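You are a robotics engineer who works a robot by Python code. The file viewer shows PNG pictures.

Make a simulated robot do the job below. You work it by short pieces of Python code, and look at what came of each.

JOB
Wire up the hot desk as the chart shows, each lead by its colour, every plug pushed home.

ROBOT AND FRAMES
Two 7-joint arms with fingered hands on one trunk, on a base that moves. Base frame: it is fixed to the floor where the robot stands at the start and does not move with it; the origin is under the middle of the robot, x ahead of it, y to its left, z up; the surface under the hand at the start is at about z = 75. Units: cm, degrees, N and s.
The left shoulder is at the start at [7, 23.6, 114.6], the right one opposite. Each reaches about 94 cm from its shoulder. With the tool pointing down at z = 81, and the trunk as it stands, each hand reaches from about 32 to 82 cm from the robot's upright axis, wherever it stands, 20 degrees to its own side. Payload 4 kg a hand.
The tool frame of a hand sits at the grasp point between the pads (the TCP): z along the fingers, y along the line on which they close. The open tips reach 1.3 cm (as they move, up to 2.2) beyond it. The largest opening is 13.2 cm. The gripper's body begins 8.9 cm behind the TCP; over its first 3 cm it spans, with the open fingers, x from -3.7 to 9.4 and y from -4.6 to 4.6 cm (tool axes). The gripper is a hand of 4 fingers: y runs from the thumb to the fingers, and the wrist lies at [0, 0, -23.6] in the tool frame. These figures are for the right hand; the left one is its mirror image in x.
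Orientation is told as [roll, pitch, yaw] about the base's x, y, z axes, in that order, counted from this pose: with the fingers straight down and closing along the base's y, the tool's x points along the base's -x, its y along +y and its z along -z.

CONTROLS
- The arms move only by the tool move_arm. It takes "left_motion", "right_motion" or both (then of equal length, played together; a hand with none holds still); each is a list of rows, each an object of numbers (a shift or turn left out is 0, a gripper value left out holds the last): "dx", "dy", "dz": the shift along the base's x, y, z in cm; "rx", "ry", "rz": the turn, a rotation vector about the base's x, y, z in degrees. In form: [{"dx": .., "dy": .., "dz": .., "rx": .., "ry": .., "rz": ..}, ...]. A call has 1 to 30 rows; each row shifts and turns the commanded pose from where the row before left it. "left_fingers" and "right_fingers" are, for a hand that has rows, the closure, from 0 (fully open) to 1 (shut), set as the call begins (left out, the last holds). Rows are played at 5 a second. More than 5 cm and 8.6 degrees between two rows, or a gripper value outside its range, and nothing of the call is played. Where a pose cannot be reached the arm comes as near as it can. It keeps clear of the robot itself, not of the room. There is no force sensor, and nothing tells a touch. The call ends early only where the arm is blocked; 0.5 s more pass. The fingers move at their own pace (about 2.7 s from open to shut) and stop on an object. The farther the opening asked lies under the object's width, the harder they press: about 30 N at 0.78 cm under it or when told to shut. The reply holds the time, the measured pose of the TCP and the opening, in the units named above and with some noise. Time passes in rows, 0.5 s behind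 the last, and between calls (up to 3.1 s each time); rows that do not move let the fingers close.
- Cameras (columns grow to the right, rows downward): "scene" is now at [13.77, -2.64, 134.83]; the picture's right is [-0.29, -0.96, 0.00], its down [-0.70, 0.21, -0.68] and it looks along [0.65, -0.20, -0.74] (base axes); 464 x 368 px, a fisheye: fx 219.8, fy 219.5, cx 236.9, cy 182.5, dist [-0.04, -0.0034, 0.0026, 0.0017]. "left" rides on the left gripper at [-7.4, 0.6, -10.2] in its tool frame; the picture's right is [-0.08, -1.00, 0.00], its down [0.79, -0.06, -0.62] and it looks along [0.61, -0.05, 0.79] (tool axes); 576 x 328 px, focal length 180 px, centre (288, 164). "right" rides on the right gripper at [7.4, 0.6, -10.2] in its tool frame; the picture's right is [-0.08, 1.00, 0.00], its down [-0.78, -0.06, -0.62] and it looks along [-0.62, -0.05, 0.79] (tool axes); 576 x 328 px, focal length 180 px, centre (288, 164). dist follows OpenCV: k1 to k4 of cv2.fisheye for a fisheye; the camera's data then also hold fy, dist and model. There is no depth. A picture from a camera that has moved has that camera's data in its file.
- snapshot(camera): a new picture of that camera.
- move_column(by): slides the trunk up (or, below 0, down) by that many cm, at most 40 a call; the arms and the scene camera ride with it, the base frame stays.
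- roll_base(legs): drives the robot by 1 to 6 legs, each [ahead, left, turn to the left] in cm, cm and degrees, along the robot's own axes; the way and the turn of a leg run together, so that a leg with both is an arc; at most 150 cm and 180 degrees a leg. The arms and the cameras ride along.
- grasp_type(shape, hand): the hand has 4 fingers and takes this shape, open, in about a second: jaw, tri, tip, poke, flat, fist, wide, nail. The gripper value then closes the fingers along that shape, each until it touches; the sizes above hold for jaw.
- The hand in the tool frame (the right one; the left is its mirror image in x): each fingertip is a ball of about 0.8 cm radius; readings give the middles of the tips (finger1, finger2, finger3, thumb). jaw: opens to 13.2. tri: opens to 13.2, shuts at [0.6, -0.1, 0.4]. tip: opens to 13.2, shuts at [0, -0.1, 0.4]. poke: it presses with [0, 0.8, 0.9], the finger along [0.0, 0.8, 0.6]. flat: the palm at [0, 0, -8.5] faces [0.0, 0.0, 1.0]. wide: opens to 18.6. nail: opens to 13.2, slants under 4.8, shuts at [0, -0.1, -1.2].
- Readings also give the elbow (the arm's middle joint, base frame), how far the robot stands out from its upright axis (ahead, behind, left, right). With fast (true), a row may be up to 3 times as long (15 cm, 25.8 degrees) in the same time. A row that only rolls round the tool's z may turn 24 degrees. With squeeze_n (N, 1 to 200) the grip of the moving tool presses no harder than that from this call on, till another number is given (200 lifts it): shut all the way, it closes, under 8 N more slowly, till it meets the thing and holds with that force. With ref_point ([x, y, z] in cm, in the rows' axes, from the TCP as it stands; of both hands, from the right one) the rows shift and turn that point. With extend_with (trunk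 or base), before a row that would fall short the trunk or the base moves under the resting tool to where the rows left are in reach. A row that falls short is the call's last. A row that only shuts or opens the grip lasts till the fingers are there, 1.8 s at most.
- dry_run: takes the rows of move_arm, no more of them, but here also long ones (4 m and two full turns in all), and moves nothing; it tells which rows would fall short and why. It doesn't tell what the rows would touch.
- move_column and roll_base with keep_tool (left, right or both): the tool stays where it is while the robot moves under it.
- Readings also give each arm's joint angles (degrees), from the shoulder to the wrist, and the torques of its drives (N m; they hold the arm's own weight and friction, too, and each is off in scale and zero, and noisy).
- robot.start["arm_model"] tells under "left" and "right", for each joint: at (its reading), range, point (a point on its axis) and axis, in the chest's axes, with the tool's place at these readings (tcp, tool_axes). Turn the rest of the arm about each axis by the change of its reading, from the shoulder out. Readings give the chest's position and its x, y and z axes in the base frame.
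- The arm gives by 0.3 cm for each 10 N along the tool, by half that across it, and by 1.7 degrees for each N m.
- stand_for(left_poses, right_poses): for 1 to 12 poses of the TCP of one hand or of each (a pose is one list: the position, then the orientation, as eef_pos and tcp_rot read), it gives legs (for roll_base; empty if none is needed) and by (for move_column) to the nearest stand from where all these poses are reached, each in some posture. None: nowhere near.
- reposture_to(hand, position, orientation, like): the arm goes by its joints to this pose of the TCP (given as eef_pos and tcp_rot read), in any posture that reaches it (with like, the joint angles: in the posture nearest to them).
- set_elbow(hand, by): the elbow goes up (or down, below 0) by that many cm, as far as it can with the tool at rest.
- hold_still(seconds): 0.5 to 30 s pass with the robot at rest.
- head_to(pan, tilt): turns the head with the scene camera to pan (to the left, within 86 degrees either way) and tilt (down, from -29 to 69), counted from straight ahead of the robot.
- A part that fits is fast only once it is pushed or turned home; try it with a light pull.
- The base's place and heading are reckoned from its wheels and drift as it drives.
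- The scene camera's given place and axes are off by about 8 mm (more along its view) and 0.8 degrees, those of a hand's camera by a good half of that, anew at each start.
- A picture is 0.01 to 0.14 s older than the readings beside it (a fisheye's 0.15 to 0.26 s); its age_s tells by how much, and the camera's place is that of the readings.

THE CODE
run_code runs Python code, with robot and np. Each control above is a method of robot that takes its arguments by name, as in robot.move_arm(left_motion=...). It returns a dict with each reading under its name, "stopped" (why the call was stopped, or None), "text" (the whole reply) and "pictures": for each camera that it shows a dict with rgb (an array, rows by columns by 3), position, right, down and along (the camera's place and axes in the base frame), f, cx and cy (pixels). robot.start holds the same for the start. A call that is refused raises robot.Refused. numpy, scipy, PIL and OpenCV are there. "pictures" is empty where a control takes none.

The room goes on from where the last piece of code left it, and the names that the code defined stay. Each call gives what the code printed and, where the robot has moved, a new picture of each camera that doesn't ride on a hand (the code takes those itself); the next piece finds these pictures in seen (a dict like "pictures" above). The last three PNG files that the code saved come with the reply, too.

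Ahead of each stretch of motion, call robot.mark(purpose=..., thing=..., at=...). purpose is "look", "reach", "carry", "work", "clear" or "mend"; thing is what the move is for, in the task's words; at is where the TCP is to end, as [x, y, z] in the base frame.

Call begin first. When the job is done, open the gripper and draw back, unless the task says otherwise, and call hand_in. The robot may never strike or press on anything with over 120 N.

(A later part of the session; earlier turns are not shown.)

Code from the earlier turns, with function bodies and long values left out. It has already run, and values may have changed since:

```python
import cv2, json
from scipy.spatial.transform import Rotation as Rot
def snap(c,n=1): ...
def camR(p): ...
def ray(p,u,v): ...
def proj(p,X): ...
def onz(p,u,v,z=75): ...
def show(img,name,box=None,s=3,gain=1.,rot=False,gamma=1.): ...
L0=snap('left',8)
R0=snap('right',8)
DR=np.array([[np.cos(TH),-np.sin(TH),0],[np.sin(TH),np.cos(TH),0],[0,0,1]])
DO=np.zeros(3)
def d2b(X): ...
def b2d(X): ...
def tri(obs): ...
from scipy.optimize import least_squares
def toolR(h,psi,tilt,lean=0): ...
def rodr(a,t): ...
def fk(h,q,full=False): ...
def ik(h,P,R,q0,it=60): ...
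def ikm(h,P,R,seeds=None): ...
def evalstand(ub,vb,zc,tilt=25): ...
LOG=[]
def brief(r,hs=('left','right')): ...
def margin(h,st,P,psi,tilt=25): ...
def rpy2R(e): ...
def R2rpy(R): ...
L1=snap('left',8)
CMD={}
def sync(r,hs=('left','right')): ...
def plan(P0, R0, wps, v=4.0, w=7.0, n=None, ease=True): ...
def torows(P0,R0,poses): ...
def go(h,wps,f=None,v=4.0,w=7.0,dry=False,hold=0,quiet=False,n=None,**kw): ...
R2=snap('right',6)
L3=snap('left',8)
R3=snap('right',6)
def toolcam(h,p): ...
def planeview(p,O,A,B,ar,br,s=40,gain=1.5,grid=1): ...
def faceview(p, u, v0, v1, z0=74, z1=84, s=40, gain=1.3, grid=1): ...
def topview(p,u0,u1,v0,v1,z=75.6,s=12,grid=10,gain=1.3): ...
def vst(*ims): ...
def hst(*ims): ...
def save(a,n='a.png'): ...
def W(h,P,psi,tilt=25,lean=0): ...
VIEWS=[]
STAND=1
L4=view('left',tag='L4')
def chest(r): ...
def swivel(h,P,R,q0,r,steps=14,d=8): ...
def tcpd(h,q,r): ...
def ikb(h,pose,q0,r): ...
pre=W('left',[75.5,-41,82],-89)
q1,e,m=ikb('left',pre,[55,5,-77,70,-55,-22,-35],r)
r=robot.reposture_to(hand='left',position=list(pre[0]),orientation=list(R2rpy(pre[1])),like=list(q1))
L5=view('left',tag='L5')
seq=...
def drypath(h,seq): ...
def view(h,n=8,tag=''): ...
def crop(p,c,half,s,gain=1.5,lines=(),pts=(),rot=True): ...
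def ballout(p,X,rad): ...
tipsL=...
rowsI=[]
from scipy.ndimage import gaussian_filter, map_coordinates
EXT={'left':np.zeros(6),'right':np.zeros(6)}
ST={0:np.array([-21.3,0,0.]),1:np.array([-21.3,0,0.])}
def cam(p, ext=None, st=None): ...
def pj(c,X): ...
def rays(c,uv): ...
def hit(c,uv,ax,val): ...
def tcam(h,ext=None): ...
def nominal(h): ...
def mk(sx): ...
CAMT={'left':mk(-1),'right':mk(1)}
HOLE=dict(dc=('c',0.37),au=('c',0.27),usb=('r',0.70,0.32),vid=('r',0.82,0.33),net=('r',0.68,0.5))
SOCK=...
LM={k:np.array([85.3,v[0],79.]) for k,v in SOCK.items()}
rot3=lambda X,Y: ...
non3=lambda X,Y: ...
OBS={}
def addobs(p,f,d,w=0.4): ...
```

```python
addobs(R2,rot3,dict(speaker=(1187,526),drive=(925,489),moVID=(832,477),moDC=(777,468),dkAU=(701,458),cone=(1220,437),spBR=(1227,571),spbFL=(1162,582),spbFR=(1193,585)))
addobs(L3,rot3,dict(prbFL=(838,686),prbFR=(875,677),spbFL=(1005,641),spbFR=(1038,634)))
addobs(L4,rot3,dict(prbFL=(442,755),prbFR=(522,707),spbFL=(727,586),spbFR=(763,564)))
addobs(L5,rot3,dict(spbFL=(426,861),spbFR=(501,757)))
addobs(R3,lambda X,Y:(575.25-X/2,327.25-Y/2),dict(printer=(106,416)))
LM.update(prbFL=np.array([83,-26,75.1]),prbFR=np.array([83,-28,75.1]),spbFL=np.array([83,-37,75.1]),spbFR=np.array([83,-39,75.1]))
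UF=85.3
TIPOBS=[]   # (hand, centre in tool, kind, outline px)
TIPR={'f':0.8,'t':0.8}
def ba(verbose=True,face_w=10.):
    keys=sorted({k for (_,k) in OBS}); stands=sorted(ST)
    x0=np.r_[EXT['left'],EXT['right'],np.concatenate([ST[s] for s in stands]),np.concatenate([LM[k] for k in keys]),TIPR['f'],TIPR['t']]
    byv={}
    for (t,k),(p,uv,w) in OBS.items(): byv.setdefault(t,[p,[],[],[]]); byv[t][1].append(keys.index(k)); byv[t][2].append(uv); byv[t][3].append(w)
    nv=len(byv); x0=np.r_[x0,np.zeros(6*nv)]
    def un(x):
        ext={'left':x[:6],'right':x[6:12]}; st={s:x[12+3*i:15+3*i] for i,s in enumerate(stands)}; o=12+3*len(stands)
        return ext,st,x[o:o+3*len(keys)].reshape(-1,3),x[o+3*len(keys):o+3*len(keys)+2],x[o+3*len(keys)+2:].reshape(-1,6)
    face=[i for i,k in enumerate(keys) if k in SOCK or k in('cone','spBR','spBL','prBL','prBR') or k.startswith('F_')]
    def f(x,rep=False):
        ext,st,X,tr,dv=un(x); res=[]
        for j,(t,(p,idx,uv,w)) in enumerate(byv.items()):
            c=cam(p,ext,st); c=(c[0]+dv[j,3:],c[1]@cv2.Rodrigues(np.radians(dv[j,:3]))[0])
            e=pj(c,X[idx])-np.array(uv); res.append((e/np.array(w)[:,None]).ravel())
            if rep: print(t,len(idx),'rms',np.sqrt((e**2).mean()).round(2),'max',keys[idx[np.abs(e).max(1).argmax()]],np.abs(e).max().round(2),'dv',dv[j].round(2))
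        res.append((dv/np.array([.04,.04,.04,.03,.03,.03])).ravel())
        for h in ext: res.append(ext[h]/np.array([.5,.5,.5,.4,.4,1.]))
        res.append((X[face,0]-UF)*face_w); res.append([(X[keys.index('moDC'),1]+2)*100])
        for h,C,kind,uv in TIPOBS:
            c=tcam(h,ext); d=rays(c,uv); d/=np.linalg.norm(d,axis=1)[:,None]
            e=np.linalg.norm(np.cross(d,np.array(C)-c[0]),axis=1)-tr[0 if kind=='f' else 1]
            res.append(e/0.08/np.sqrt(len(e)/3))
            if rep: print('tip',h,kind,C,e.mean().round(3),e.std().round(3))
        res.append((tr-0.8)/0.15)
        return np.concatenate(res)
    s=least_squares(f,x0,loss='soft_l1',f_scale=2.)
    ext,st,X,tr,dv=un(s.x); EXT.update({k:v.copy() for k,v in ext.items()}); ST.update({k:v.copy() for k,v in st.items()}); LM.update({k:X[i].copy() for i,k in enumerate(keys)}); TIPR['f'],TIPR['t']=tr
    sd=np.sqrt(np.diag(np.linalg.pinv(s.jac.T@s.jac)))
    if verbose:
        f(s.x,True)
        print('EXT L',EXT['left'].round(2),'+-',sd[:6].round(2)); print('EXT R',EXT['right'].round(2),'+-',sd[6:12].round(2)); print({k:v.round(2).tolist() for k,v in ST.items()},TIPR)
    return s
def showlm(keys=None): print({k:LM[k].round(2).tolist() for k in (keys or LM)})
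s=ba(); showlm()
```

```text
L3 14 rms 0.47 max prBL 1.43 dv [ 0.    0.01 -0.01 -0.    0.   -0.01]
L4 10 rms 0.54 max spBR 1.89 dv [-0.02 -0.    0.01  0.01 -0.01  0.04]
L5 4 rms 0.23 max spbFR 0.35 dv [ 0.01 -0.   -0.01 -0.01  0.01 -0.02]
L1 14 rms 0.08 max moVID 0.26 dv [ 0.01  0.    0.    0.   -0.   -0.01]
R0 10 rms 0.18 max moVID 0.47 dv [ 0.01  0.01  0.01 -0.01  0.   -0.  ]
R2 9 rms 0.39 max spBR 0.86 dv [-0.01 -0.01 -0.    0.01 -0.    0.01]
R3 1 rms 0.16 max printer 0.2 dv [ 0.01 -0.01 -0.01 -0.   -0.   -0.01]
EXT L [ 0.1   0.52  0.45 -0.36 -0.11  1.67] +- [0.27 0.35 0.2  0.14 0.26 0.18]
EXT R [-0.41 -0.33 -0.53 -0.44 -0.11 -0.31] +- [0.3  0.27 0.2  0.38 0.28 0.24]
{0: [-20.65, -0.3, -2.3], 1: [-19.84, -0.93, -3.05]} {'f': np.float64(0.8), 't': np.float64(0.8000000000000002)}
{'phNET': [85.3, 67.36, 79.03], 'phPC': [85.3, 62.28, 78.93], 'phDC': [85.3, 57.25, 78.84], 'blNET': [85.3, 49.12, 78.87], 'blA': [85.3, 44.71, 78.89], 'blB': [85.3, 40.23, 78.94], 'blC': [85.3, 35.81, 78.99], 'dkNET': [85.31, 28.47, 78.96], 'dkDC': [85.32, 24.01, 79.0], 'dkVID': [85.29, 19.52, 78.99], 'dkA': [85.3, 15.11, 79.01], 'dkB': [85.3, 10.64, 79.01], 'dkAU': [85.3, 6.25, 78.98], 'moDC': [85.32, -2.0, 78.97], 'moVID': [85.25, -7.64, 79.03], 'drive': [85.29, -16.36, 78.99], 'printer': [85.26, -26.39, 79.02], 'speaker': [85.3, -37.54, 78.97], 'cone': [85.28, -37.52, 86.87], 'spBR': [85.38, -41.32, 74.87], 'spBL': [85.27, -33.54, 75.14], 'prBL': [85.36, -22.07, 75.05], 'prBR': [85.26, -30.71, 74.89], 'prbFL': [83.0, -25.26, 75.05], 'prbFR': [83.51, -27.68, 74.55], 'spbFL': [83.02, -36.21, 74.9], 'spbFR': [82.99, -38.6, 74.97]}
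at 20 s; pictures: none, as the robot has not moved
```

```python
def gray(p): return p['rgb'].mean(2)
BZ=[1.5,1.15]
def sockfit(p,k,reg=(1.85,1.35),free=False,mask=None,X=None):
    c=cam(p); X=LM[k].copy() if X is None else np.array(X,float); kind=HOLE[SOCK[k][1]]
    cor=pj(c,[X+[0,a*(reg[0]+.4),b*(reg[1]+.4)] for a in(-1,1) for b in(-1,1)])
    x0,y0=np.maximum(np.floor(cor.min(0)).astype(int)-2,0); x1,y1=np.minimum(np.ceil(cor.max(0)).astype(int)+3,[576,328])
    S=5; xs=x0-.5+(np.arange((x1-x0)*S)+.5)/S; ys=y0-.5+(np.arange((y1-y0)*S)+.5)/S
    Pp=hit(c,np.stack(np.meshgrid(xs,ys),-1),0,X[0]); dv=Pp[...,1]-X[1]; dz=Pp[...,2]-X[2]
    I=gray(p)[y0:y1,x0:x1]; cv_,cz=dv[S//2::S,S//2::S],dz[S//2::S,S//2::S]
    ok=(abs(cv_)<reg[0])&(abs(cz)<reg[1])
    if mask is not None: ok&=~mask[y0:y1,x0:x1]
    e=0.25*np.linalg.norm(X-c[0])/180
    sg=lambda d: np.clip(.5-d/e,0,1)
    def ds(a): return gaussian_filter(a,S*0.3).reshape(y1-y0,S,x1-x0,S).mean((1,3))[ok]
    def f(x,ret=False):
        a,b=dv-x[0],dz-x[1]; hk=list(kind[1:]); bz=BZ
        if free: hk=x[4:]; bz=x[2:4]
        B=sg(np.maximum(abs(a)-bz[0],abs(b)-bz[1]))
        H=sg(np.hypot(a,b)-hk[0]) if kind[0]=='c' else sg(np.maximum(abs(a)-hk[0],abs(b)-hk[1]))
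        B=ds(B); H=ds(H); A=np.c_[np.ones(len(B)),1-B,H,cv_[ok]*B,cz[ok]*B]
        co=np.linalg.lstsq(A,I[ok],rcond=None)[0]
        return (co,A@co-I[ok]) if ret else A@co-I[ok]
    xi=np.r_[0,0,BZ,kind[1:]] if free else np.zeros(2)
    s=least_squares(lambda x:f(x-1),xi+1,diff_step=0.01,loss='soft_l1',f_scale=12); x=s.x-1
    co,res=f(x,True)
    return pj(c,X+[0,x[0],x[1]]),x,co,res.std()
for p,k in [(L3,'moDC'),(L3,'moVID'),(L3,'drive'),(L4,'printer'),(L5,'speaker'),(L3,'speaker'),(L1,'dkNET')]:
    uv,x,co,sd=sockfit(p,k,free=True); print(p['tag'],k,x.round(3),co.round(0),round(sd,1))
def outline(p,cpx,a0,a1,rmin,rmax,n=12):
    g=gaussian_filter(gray(p),0.4); out=[]
    for a in np.radians(np.linspace(a0,a1,n)):
        d=np.array([np.cos(a),np.sin(a)]); t=np.arange(rmin,rmax,.1); pr=map_coordinates(g,[cpx[1]+t*d[1],cpx[0]+t*d[0]],order=3,mode='nearest')
        gr=np.gradient(pr); out.append(cpx+t[gr.argmax()]*d)
    return np.array(out)
TIPOBS=[]; ims=[]
for h,p,C,kind,a0,a1 in [('left',L5,[-0.01,2.63,0.49],'f',-110,10),('left',L1,[-0.02,7.37,0.49],'f',-100,20),('left',L5,[0,-2.89,0.39],'t',-170,-130),('left',L4,[0,-3.4,0.39],'x',0,0),('left',L1,[0.04,-7.63,0.37],'t',-190,-80),('right',R2,[-0.02,2.91,0.51],'f',-190,-70),('right',R3,[0,-3.13,0.38],'t',-60,30),('right',R2,[0,-3.13,0.38],'t',-110,10),('right',R0,[0.01,-7.55,0.42],'t',-100,10)]:
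    if kind=='x': continue
    c=tcam(h); uv=outline(p,pj(c,C),a0,a1,5,20); TIPOBS.append((h,C,kind,uv))
    q=dict(p); q['position']=c[0]; q['right'],q['down'],q['along']=c[1].T
    ims.append(crop(p,pj(c,C),26,7,1.5,[(ballout(q,C,0.8),(0,255,0))],[(x,(255,0,0)) for x in uv]))
save(vst(hst(*ims[:4]),hst(*ims[4:])))
```

```text
L3 moDC [-0.006  0.039  1.405  1.094  0.365] [108. -74. -81.  -2.   5.] 7.0
L3 moVID [-0.023  0.02   1.408  1.109  0.796  0.299] [113. -84. -96.  -1.   3.] 8.2
L3 drive [-0.008  0.019  1.407  1.105  0.694  0.293] [ 128.  -24. -115.   -2.    4.] 4.5
L4 printer [-0.008 -0.048  1.423  1.1    0.705  0.305] [ 137.  -25. -111.    6.   -1.] 6.1
L5 speaker [0.018 0.039 1.436 1.13  0.267] [109. -79. -81.  -1.   3.] 5.6
L3 speaker [0.074 0.047 1.431 1.115 0.241] [ 151. -122. -149.    1.    7.] 12.9
L1 dkNET [-0.099 -0.031  1.407  1.09   0.71   0.512] [ 140. -113. -122.   -3.    6.] 11.1
at 20 s; pictures: a.png
```

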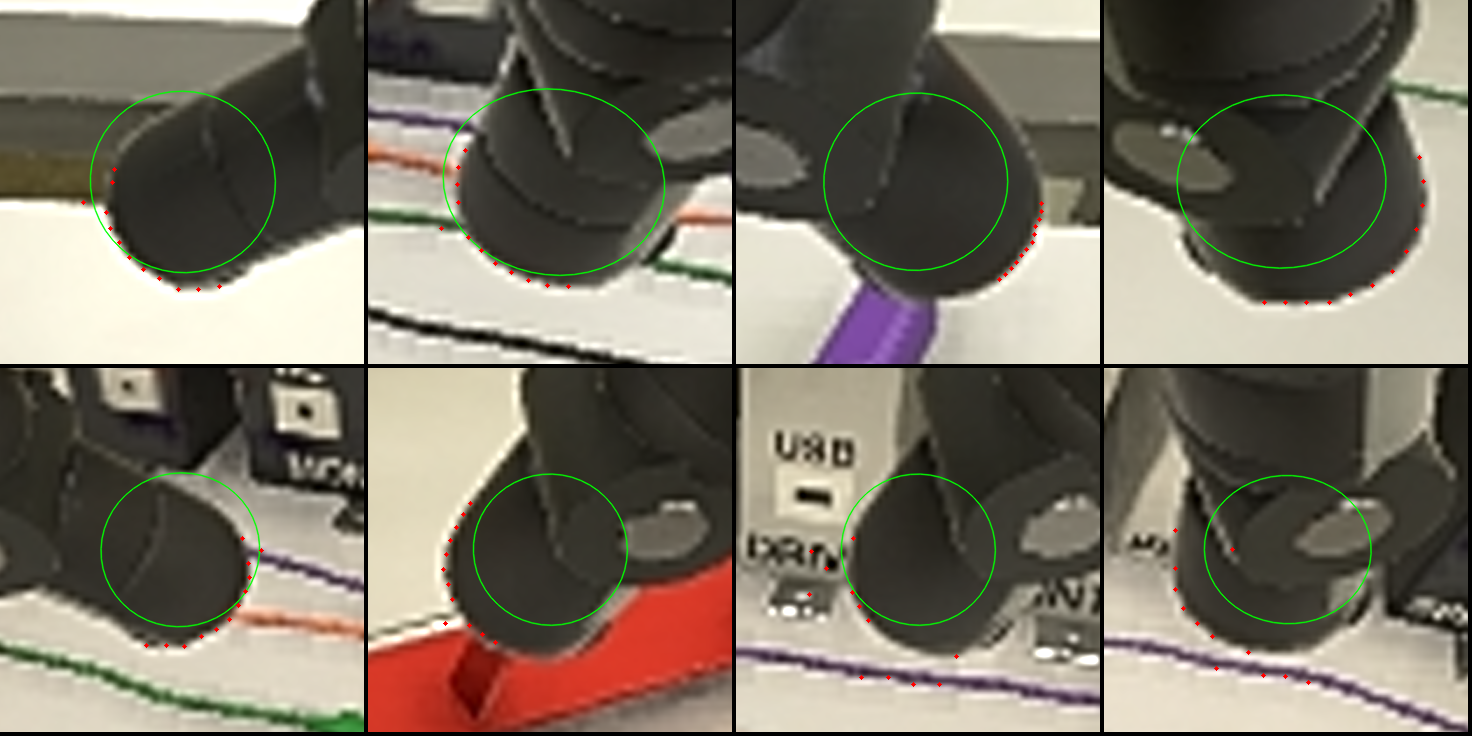

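```python
BZ=[1.41,1.10]
HOLE=dict(dc=('c',0.365),au=('c',0.262),usb=('r',0.70,0.30),vid=('r',0.80,0.30),net=('r',0.70,0.5))
T2=[]
for i,(h,C,kind,uv) in enumerate(TIPOBS[:6]):
    c=tcam(h); d=rays(c,uv); d/=np.linalg.norm(d,axis=1)[:,None]; e=np.linalg.norm(np.cross(d,np.array(C)-c[0]),axis=1)
    ok=abs(e-np.polyval(np.polyfit(np.arange(len(e)),e,2),np.arange(len(e))))<0.08
    T2.append((h,C,kind,uv[ok]))
TIPOBS=T2
def refine(tags=None):
    for (t,k),(p,uv,w) in list(OBS.items()):
        if k in SOCK and (tags is None or t in tags):
            u2,x,co,sd=sockfit(p,k)
            if np.linalg.norm(u2-uv)<1.5: OBS[(t,k)]=(p,u2,0.12)
            else: print('skip',t,k,u2-uv)
        elif k not in SOCK: OBS[(t,k)]=(p,uv,0.6)
refine(); del OBS[('L4','prbFR')],OBS[('L3','prbFR')]
s=ba(); showlm(SOCK)
def pcrop(p,X,half,s,lines=(),gain=1.5):
    c=cam(p); return crop(p,pj(c,X),half,s,gain,[(pj(c,L),col) for L,col in lines])
def tv(p,u,v,z,hu=2,hv=4,s=50,gain=1.4,grid=1):
    c=cam(p); q=dict(p); q['position']=c[0]; q['right'],q['down'],q['along']=c[1].T
    return planeview(q,[0,0,z],[0,-1,0],[-1,0,0],(-v-hv,-v+hv),(-u-hu,-u+hu),s,gain,grid)
def fv(p,v0,v1,z0=75,z1=83,s=40,gain=1.3,grid=1,u=None):
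    c=cam(p); q=dict(p); q['position']=c[0]; q['right'],q['down'],q['along']=c[1].T
    return planeview(q,[UF if u is None else u,0,0],[0,-1,0],[0,0,-1],(-v1,-v0),(-z1,-z0),s,gain,grid)
save(vst(hst(*[pcrop(p,[76,-42.5,75.6],24,10) for p in (L3,L5,R3)]),hst(pcrop(R2,[76,-42.5,75.6],24,10),pcrop(L4,[68,-31.5,75.6],30,8),pcrop(L1,[47,28,75.6],24,10))))
```

```text
L3 13 rms 0.5 max prBL 1.42 dv [-0.    0.    0.    0.   -0.01  0.  ]
L4 9 rms 0.58 max spBR 1.96 dv [-0.02 -0.    0.01  0.   -0.01  0.02]
L5 4 rms 0.26 max spBR 0.44 dv [ 0.01 -0.   -0.01 -0.01  0.01 -0.02]
L1 14 rms 0.01 max dkDC 0.05 dv [ 0.01 -0.    0.    0.   -0.   -0.01]
R0 10 rms 0.03 max speaker 0.09 dv [ 0.    0.02 -0.   -0.01  0.01  0.01]
R2 9 rms 0.41 max spBR 1.2 dv [-0.01 -0.02  0.    0.01 -0.01 -0.  ]
R3 1 rms 0.01 max printer 0.01 dv [ 0. -0. -0. -0. -0. -0.]
tip left f [-0.01, 2.63, 0.49] 0.003 0.028
tip left f [-0.02, 7.37, 0.49] -0.012 0.013
tip left t [0, -2.89, 0.39] -0.002 0.012
tip left t [0.04, -7.63, 0.37] 0.021 0.023
tip right f [-0.02, 2.91, 0.51] 0.006 0.035
tip right t [0, -3.13, 0.38] -0.004 0.028
EXT L [-0.04  0.19  0.55 -0.18  0.01  1.6 ] +- [0.16 0.17 0.11 0.07 0.06 0.08]
EXT R [-0.37 -0.51 -0.57 -0.49  0.11 -0.48] +- [0.16 0.14 0.11 0.07 0.08 0.13]
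{0: [-20.68, -0.25, -2.46], 1: [-20.05, -0.6, -2.83]} {'f': np.float64(0.7731650463049048), 't': np.float64(0.9709806846953415)}
{'phNET': [85.3, 67.25, 79.2], 'phPC': [85.3, 62.2, 79.17], 'phDC': [85.3, 57.14, 79.18], 'blNET': [85.3, 49.19, 79.19], 'blA': [85.3, 44.76, 79.18], 'blB': [85.3, 40.3, 79.2], 'blC': [85.3, 35.86, 79.17], 'dkNET': [85.31, 28.4, 79.17], 'dkDC': [85.32, 23.95, 79.15], 'dkVID': [85.3, 19.54, 79.17], 'dkA': [85.3, 15.09, 79.17], 'dkB': [85.29, 10.67, 79.17], 'dkAU': [85.28, 6.23, 79.18], 'moDC': [85.31, -2.0, 79.16], 'moVID': [85.28, -7.64, 79.17], 'drive': [85.27, -16.38, 79.18], 'printer': [85.3, -26.44, 79.15], 'speaker': [85.28, -37.53, 79.18]}
at 20 s; pictures: a.png
```

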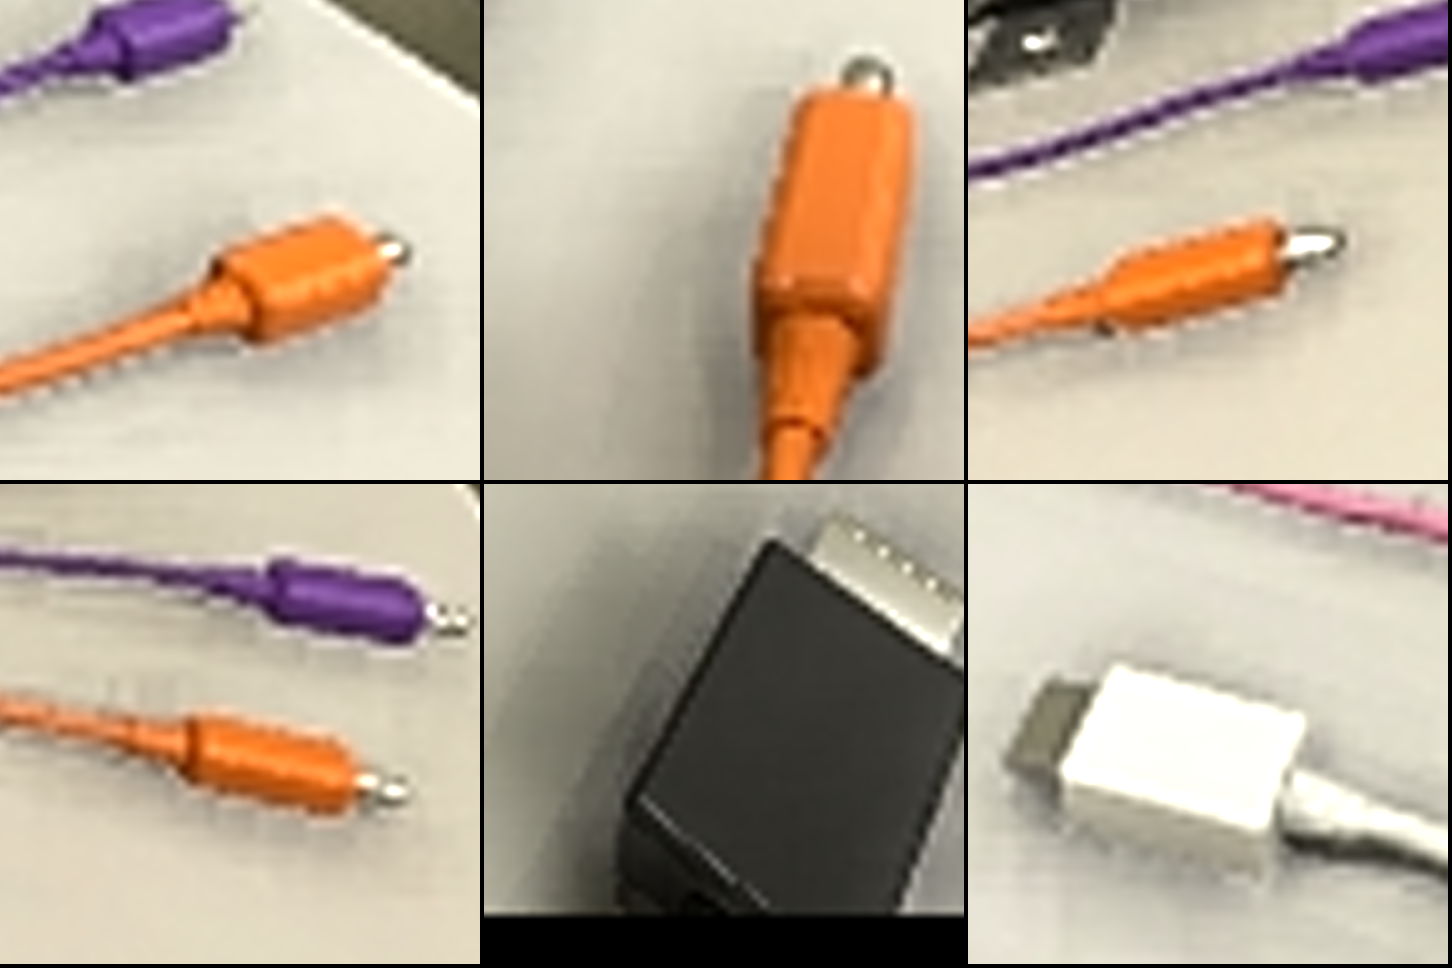

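```python
from scipy.spatial import ConvexHull
# plug frame: origin at the middle of the body's front face, x forward (to the tip), z up.  dims: L,W,H,rho,tipL,tipW,tipH
DIM=dict(dc=[2.8,1.25,1.25,0.25,1.0,0.55,0.55],au=[2.6,1.15,1.15,0.25,1.3,0.35,0.35],usb=[2.8,1.9,1.1,0.1,1.1,1.2,0.45],vid=[2.8,2.2,1.2,0.1,1.0,1.4,0.45],net=[2.8,1.6,1.4,0.1,1.3,1.17,0.8])
_sp=np.array([[np.cos(a)*np.cos(b),np.sin(a)*np.cos(b),np.sin(b)] for a in np.radians([0,30,60,90]) for b in np.radians([0,30,60])]+[[0,0,1]])
def rbox(x0,x1,W_,H_,rho,rx=None):
    rx=rho if rx is None else rx
    return np.concatenate([np.array([(x0+x1)/2+sx*((x1-x0)/2-rx),sy*(W_/2-rho),sz*(H_/2-rho)])+_sp*[sx*rx,sy*rho,sz*rho] for sx in(-1,1) for sy in(-1,1) for sz in(-1,1)])
def parts(kind,d):
    L,W_,H_,rho,tl,tw,th=d; t=np.linspace(0,2*np.pi,12,endpoint=False)
    body=rbox(-L,0,W_,H_,abs(rho),min(abs(rho),0.12))
    tip=rbox(-0.3,tl,tw,th,tw/2-1e-3,0.15) if kind in('dc','au') else rbox(-0.1,tl,tw,th,0.05)
    rel=np.r_[np.c_[np.full(12,-L),.42*np.cos(t),.42*np.sin(t)],np.c_[np.full(12,-L-1.3),.27*np.cos(t),.27*np.sin(t)],np.c_[np.full(12,-L-3),.3*np.cos(t),.3*np.sin(t)]]
    return body,tip,rel
def pR(y): return Rot.from_euler('xyz',[y[5],y[4],y[3]],degrees=True).as_matrix()   # y = x,y,z,yaw,pitch,roll
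def hull(c,pts,y):
    uv=pj(c,pts@pR(y).T+y[:3]); H=ConvexHull(uv); return uv[H.vertices],H.equations
def sdist(eq,q): return (q@eq[:,:2].T+eq[:,2]).max(1)
def edgepts(p,c,kind,d,y,rng=2.5,occ=None,usetip=True):
    B,T,S_=[hull(c,x,y) for x in parts(kind,d)]; out=[]; img=p['rgb']
    for pi,(poly,eq) in enumerate([B,T] if usetip else [B]):
        cl=np.vstack([poly,poly[:1]]); s=np.r_[0,np.cumsum(np.linalg.norm(np.diff(cl,axis=0),axis=1))]
        t=np.arange(0,s[-1],1.0); q=np.c_[np.interp(t,s,cl[:,0]),np.interp(t,s,cl[:,1])]
        n=eq[(q@eq[:,:2].T+eq[:,2]).argmax(1),:2]
        ok=sdist(S_[1],q+n*1.)>1.2
        ok&=(sdist(T[1],q+n*1.)>0.8) if pi==0 else (sdist(B[1],q)>1.0)
        ok&=(q[:,0]>4)&(q[:,0]<571)&(q[:,1]>4)&(q[:,1]<323)
        if occ is not None: ok&=~occ(q+n*1.5)&~occ(q)
        tt=np.arange(-rng,rng+.01,.1)
        for a,m in zip(q[ok],n[ok]):
            xy=a+tt[:,None]*m; pr=np.stack([map_coordinates(p['_sp'][k],[xy[:,1],xy[:,0]],order=3,prefilter=False,mode='nearest') for k in range(3)],1)
            g=np.linalg.norm(np.gradient(pr,axis=0),axis=1)*10; gs=g*np.exp(-(tt/rng)**2*0.7); i=gs.argmax()
            if 1<i<len(tt)-2 and g[i]>14:
                w=np.clip(g-0.5*g[i],0,None)*(abs(tt-tt[i])<0.9); out.append((*(a+(w@tt/w.sum())*m),pi))
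    return np.array(out).reshape(-1,3)
from scipy.ndimage import spline_filter
def prep(p):
    if '_sp' not in p: p['_sp']=[spline_filter(p['rgb'][...,k].astype(float),3,mode='nearest') for k in range(3)]
def plugfit(vs,kind,y0,sig,dsig=None,iters=4,rng=2.5,ontable=False,usetip=True,prior=None):
    # vs: list of (picture, camera, occlusion fn)
    d0=np.array(DIM[kind],float); y0=np.array(y0,float); x=np.r_[y0,d0]; sg=np.r_[sig,dsig if dsig is not None else np.zeros(7)]; fr=sg>0
    xp=x.copy()
    if prior is not None: xp[:6]=prior
    for it in range(iters):
        E=[]
        for p,c,occ in vs: prep(p); E.append(edgepts(p,c,kind,x[6:],x[:6],rng if it<2 else 1.6,occ,usetip))
        def f(z,raw=False):
            xx=x.copy(); xx[fr]=z; res=[]; PP=parts(kind,xx[6:])
            for (p,c,occ),e in zip(vs,E):
                for pi in (0,1):
                    q=e[e[:,2]==pi,:2]
                    if len(q): res.append(sdist(hull(c,PP[pi],xx[:6])[1],q)/(0.3 if pi==0 else 0.5))
            if raw: return np.concatenate(res)
            return np.concatenate(res+[(z-xp[fr])/sg[fr]*2])
        s=least_squares(f,x[fr],loss='cauchy',x_scale=np.r_[.1,.1,.1,2,2,2,np.full(7,.1)][fr]); x[fr]=s.x
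    rr=f(s.x,True)
    return x[:6],x[6:],E,(len(rr),float(np.median(abs(rr))*0.3))
def plugshow(p,c,kind,y,d=None,E=None,half=24,s=10,gain=1.4):
    d=DIM[kind] if d is None else d; ls=[]
    for x,col in zip(parts(kind,d)[:2],[(0,255,255),(0,255,0)]):
        h=hull(c,x,y)[0]; ls.append((np.vstack([h,h[:1]]),col))
    return crop(p,pj(c,pR(y)@[-1.1,0,0]+y[:3]),half,s,gain,ls,[(q[:2],(255,0,0)) for q in (E if E is not None else [])])
def tri2(obs):
    A=np.zeros((3,3)); b=np.zeros(3)
    for p,uv in obs:
        c=cam(p); d=rays(c,uv); d/=np.linalg.norm(d); M=np.eye(3)-np.outer(d,d); A+=M; b+=M@c[0]
    return np.linalg.solve(A,b)
X=tri2([(L5,rot3(834,655)),(L3,rot3(1200,700)),(R2,rot3(1291,671))]); print(X)
vs=[(p,cam(p),None) for p in (L3,L5,R2,R3)]
y,d,E,q=plugfit(vs,'dc',[X[0],X[1]-1.4,X[2],-90,0,0],[1,1,1,10,0,0],[.5,.3,.3,.1,.3,.05,0],iters=5); print(y.round(2),d.round(2),q)
save(hst(*[plugshow(p,c,'dc',y,d,e,20,10) for (p,c,_),e in zip(vs,E)]))
```

```text
[ 75.02613757 -42.72661599  75.53447757]
[ 74.94 -43.92  75.67 -91.89   0.     0.  ] [2.54 1.16 1.18 0.24 0.76 0.55 0.55] (194, 0.14295946008256522)
at 20 s; pictures: a.png
```

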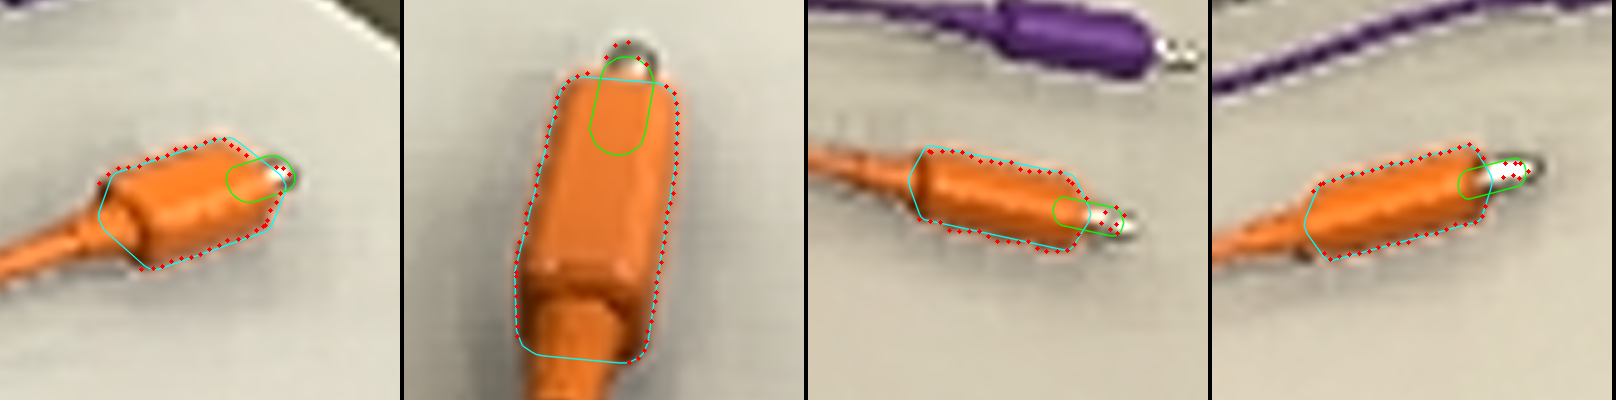

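```python
DIM['dc']=[2.58,1.18,1.18,0.24,1.05,0.55,0.55]
ZT=75.09; TILT=28.
def setstand(s):
    global DR,DO,STAND
    STAND=s; DR=rodr(np.array([0,0,1.]),np.radians(ST[s][0])); DO=np.array([ST[s][1],ST[s][2],0])
setstand(1)
def toolof(p):   # tool pose in desk frame from a hand picture
    C,R=CAMT[p['h']]; Rt=camR(p)@R.T; return b2d(p['position']-Rt@C),DR.T@Rt
def angles(h,R):
    f=-R[:,0] if h=='right' else R[:,0]; l=R[:,1]*(1 if h=='right' else -1)
    return np.degrees([np.arctan2(-l[0],l[1]),np.arcsin(f[2]),np.arcsin(l[2])])
def pickpose(h,y,kind,dz=0.03,back=None,side=0,tilt=None):
    tilt=TILT if tilt is None else tilt
    f=np.array([np.cos(np.radians(y[3])),np.sin(np.radians(y[3])),0]); l=np.array([-f[1],f[0],0]); R=toolR(h,y[3],tilt)
    P=np.array(y[:3])-f*(back or DIM[kind][0]-0.43)+side*l; P=P-R[:,2]*0.45; P[2]=ZT+0.97+0.39*np.cos(np.radians(tilt))+dz
    return P,y[3],tilt
ps=[robot.snapshot(camera='left')['pictures']['left'] for _ in range(10)]
print(np.std([p['position'] for p in ps],0),np.degrees(np.std([p['along'] for p in ps],0)))
P_,R_=toolof(L5); print(P_,angles('left',R_),b2d(CMD['left'][0]))
CMD['left']=(d2b(P_),DR@R_)
yO=y.copy(); P,psi,t=pickpose('left',yO,'dc',dz=0.08); print(P,psi)
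robot.mark(purpose='reach',thing='orange lead, right plug',at=list(d2b(P)))
r=go('left',[W('left',P,psi,t)],f=0.76,v=2.2)
p=view('left',tag='L6'); P_,R_=toolof(p); print(P_.round(2),angles('left',R_).round(2),r['left_fingertips'],r['left_joint torques'])
show(p,'a.png',(140,50,440,250),5,1.3,rot=True)
```

```text
[7.10542736e-15 7.10542736e-15 1.42108547e-14] [3.18055468e-15 0.00000000e+00 0.00000000e+00]
[ 74.21039718 -39.73554656  82.15932511] [-9.02798015e+01  2.49340898e+01 -1.07617709e-02] [ 74.08370186 -39.7372525   81.97      ]
[ 75.01552593 -41.56300769  76.48434956] -91.89145550286945
t 21.0 stopped None base [19.05, -22.35, -37.9] chest [19.07, -22.94, 128.44]
  left pos(desk) [ 74.96 -41.66  76.53] rot [0.1, 27.8, 68.0] w 3.13 q [61.7, 6.2, -88.6, 63.7, -48.2, -12.6, -28.8]
  rows 5 err(desk) [-0.06 -0.1   0.05] 0.24
[ 74.93 -41.82  76.48] [-9.193e+01  2.768e+01  4.000e-02] [[-2.31, 10.13, -1.15], [-0.08, 2.4, 0.46], [2.26, 10.1, -1.14], [0.0, -2.47, 0.27]] [19.81, -3.52, 8.77, 5.48, 0.96, 0.04, 0.26]
at 21 s; pictures: scene, a.png
```

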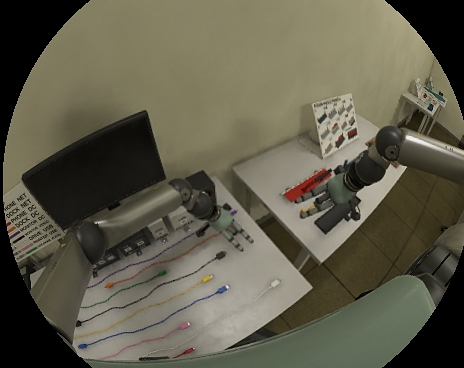

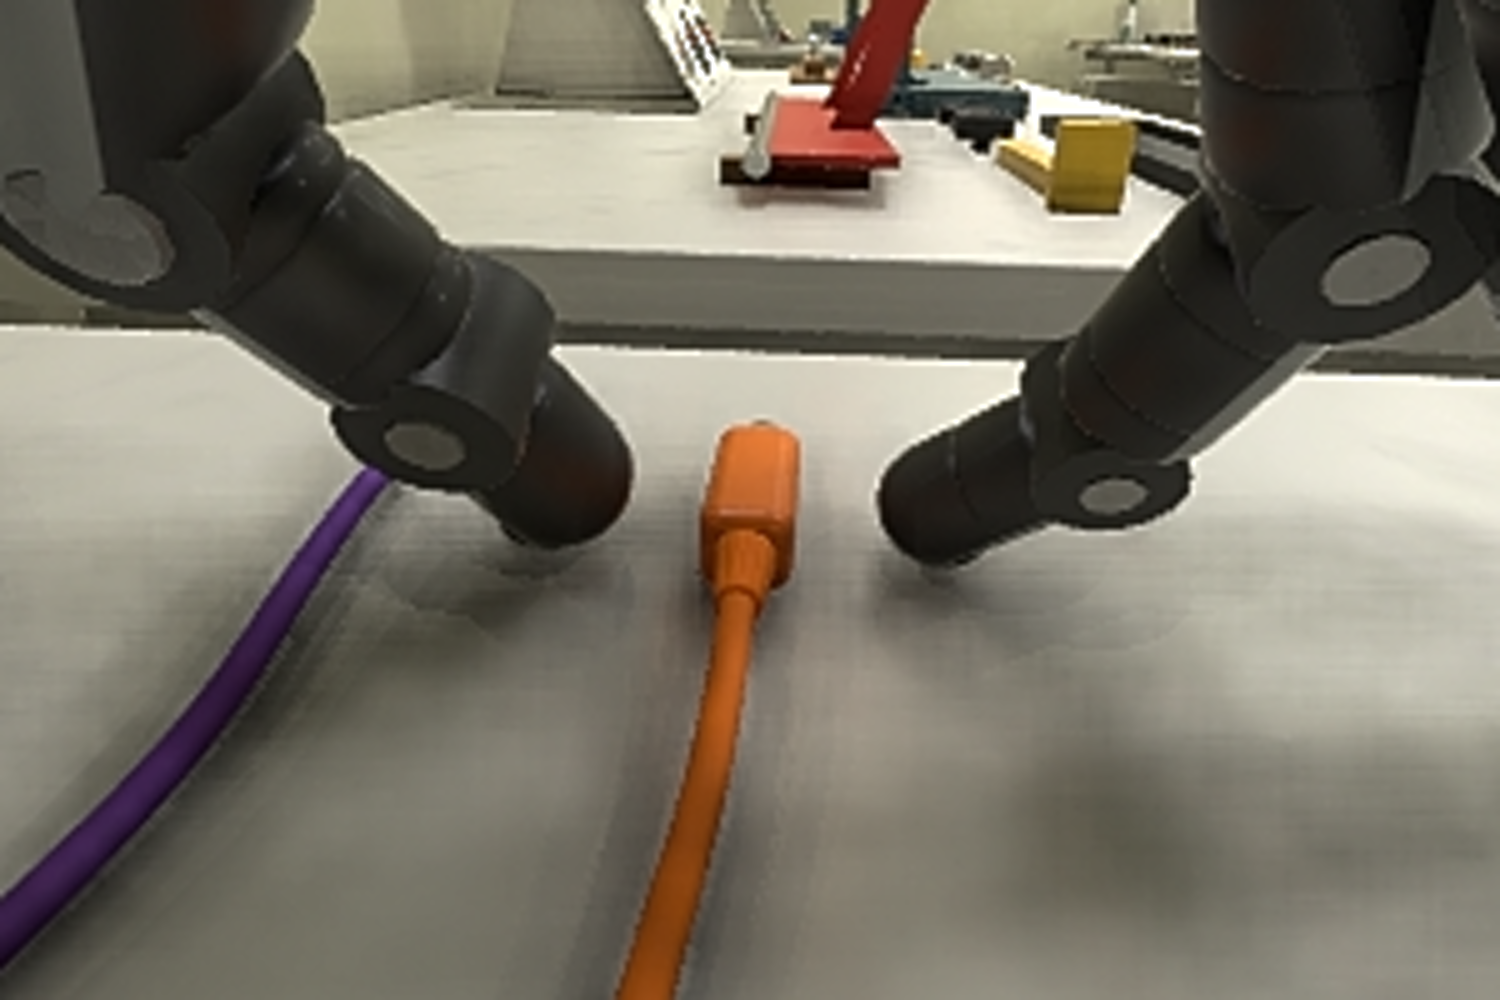

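```python
L6=p
def tipsd(h,p,r):
    P_,R_=toolof(p); return P_+np.array(r[h+'_fingertips'])@R_.T
vs=[(q,cam(q),None) for q in (L3,L5,L6)]
y,d,E,q=plugfit(vs,'dc',yO,[1,1,1,10,0,0],[.3,.3,.3,.1,0,0,0],iters=4,usetip=False); print(y.round(2),d.round(2),q)
y6,d6,E6,q=plugfit(vs[2:],'dc',y,[1,1,0,10,0,0],None,iters=4,usetip=False); print(y6.round(2),q)
T=tipsd('left',L6,r); print(T.round(2)); print(((T-y[:3])@pR(y)).round(2))
save(hst(*[plugshow(p_,c,'dc',y,d,e,24,10) for (p_,c,_),e in zip(vs,E)]))
```

```text
[ 74.92 -43.64  75.85 -89.35   0.     0.  ] [2.51 1.12 0.83 0.   1.05 0.55 0.55] (161, 0.3553238849993363)
[ 74.81 -43.74  75.85 -91.71   0.     0.  ] (65, 0.39319882984875676)
[[ 64.89 -38.9   76.42]
 [ 72.52 -41.88  76.04]
 [ 64.78 -42.95  78.54]
 [ 77.39 -42.03  76.25]]
[[ -4.85  -9.97   0.57]
 [ -1.78  -2.37   0.18]
 [ -0.8  -10.13   2.68]
 [ -1.58   2.49   0.39]]
at 21 s; pictures: a.png
```

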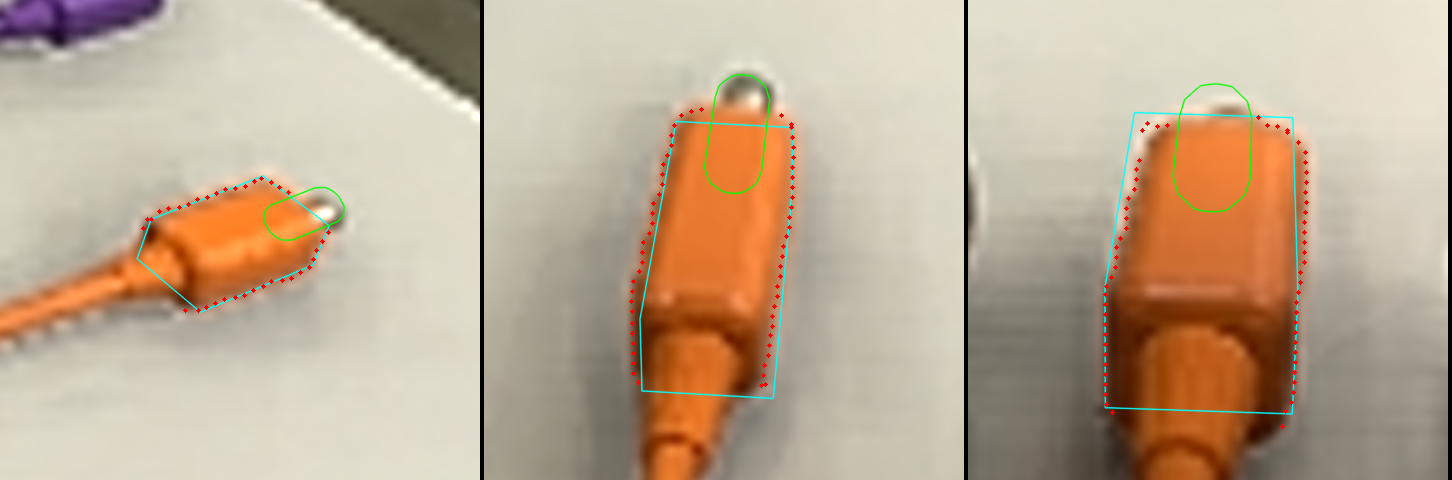

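```python
ims=[]
for q_ in (L3,L5,L6):
    y1,d1,E1,q=plugfit([(q_,cam(q_),None)],'dc',yO,[1,1,0,10,0,0],None,iters=5,rng=4,usetip=False); print(q_['tag'],y1.round(2),q)
    ims.append(plugshow(q_,cam(q_),'dc',y1,d1,E1[0]))
    y2,d1,E1,q=plugfit([(q_,cam(q_),None)],'dc',y1,[1,1,.5,10,0,0],None,iters=4,usetip=False); print('   z free',y2.round(2),q)
print(((T-y1[:3])@pR(y1)).round(2))
c=tcam('left'); qq=dict(L6); qq['position']=c[0]; qq['right'],qq['down'],qq['along']=c[1].T
b=crop(L6,pj(c,[0,0,.4]),(70,24),10,1.6,[(ballout(qq,r['left_fingertips'][1],0.78),(0,255,0)),(ballout(qq,r['left_fingertips'][3],0.97),(0,255,0))])
save(vst(hst(*ims),b))
x=robot.dry_run(left_motion=[dict(dx=0)]); print({k:v for k,v in x.items() if k not in('pictures','text')})
```

```text
L3 [ 74.97 -43.8   75.67 -91.9    0.     0.  ] (37, 0.08892906556667413)
   z free [ 75.09 -44.02  75.47 -91.95   0.     0.  ] (37, 0.08406427635588898)
L5 [ 74.94 -43.97  75.67 -91.66   0.     0.  ] (61, 0.11544263592253401)
   z free [ 74.95 -44.12  75.51 -91.9    0.     0.  ] (60, 0.07178572822832052)
L6 [ 74.82 -43.88  75.67 -91.71   0.     0.  ] (72, 0.22095689845735933)
   z free [ 74.82 -44.15  75.46 -92.32   0.     0.  ] (72, 0.13493416558515037)
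[[ -4.68 -10.07   0.75]
 [ -1.92  -2.35   0.37]
 [ -0.63 -10.06   2.87]
 [ -1.92   2.52   0.58]]
{'stopped': None, 'every row is in reach': '', 'left fingertips at the last pose, as now bent (base frame)': [[47.1, -61.5, 76.2], [53.2, -66.9, 75.9], [45.6, -65.2, 78.4], [57.7, -68.6, 76.1]]}
at 21 s; pictures: scene, a.png
```

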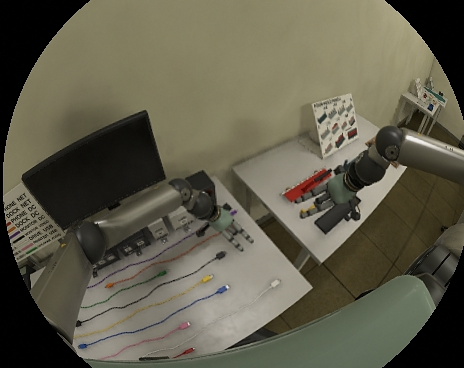

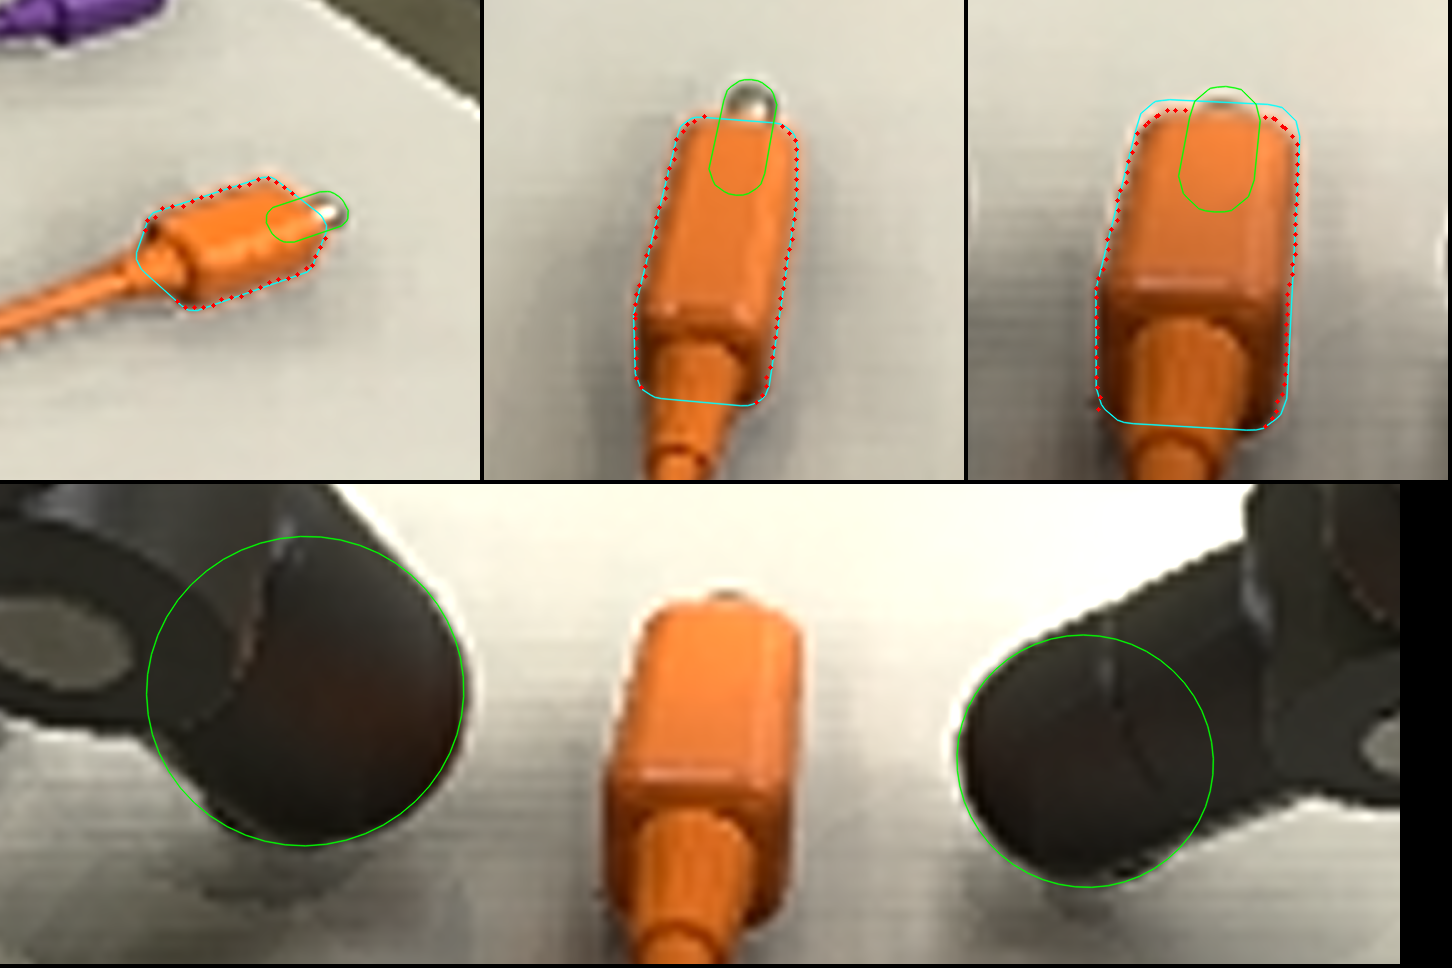

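```python
def nudge(h,d=(0,0,0),rv=(0,0,0),f=None,n=1,hold=0,ref=None,**kw):
    # small move given in the desk frame; ref = desk point that is shifted/turned
    P0,R0=CMD[h]; Q=Rot.from_rotvec(DR@np.radians(rv)); poses=[]; c=P0 if ref is None else d2b(ref)
    for i in range(1,n+1):
        q=Rot.from_rotvec(Q.as_rotvec()*i/n).as_matrix(); poses.append((c+q@(P0-c)+DR@np.array(d,float)*i/n,q@R0))
    poses+=[poses[-1]]*hold
    a={h+'_motion':torows(P0,R0,poses)}; a.update(kw)
    if f is not None: a[h+'_fingers']=float(f)
    r=robot.move_arm(**a); CMD[h]=poses[-1]; LOG.append(r)
    e=(np.array(r[h+'_eef_pos'])-CMD[h][0])@DR
    print('t',r['clock'],r['stopped'],'pos',b2d(r[h+'_eef_pos']).round(2),'err',e.round(2),'ang',angles(h,DR.T@rpy2R(r[h+'_tcp_rot'])).round(1),'w',r[h+'_grip_width'],'tips',r[h+'_fingertips'][1],r[h+'_fingertips'][3],'tq',r[h+'_joint torques'])
    return r
r=nudge('left',(-0.08,0.3,0),f=1.0,hold=4,squeeze_n=20)
p=view('left',4,tag='L7'); L7=p
y7,d1,E1,q=plugfit([(p,cam(p),None)],'dc',y1,[1,1,0,10,0,0],None,iters=5,rng=3,usetip=False); print(y7.round(2),q)
c=tcam('left')
save(vst(crop(p,pj(c,[0,0,.4]),(60,28),11,1.6),plugshow(p,cam(p),'dc',y7,None,E1[0])))
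```

```text
t 22.4 None pos [ 74.98 -41.44  76.64] err [ 0.05 -0.18  0.16] ang [-91.9  27.9   0.3] w 0.75 tips [0.01, 1.0, 0.63] [-0.03, -1.71, 0.39] tq [19.06, -4.27, 7.97, 4.22, 0.38, 0.38, 0.21]
[ 75.2  -43.43  75.67 -86.3    0.     0.  ] (50, 0.33944235708369774)
at 22 s; pictures: scene, a.png
```

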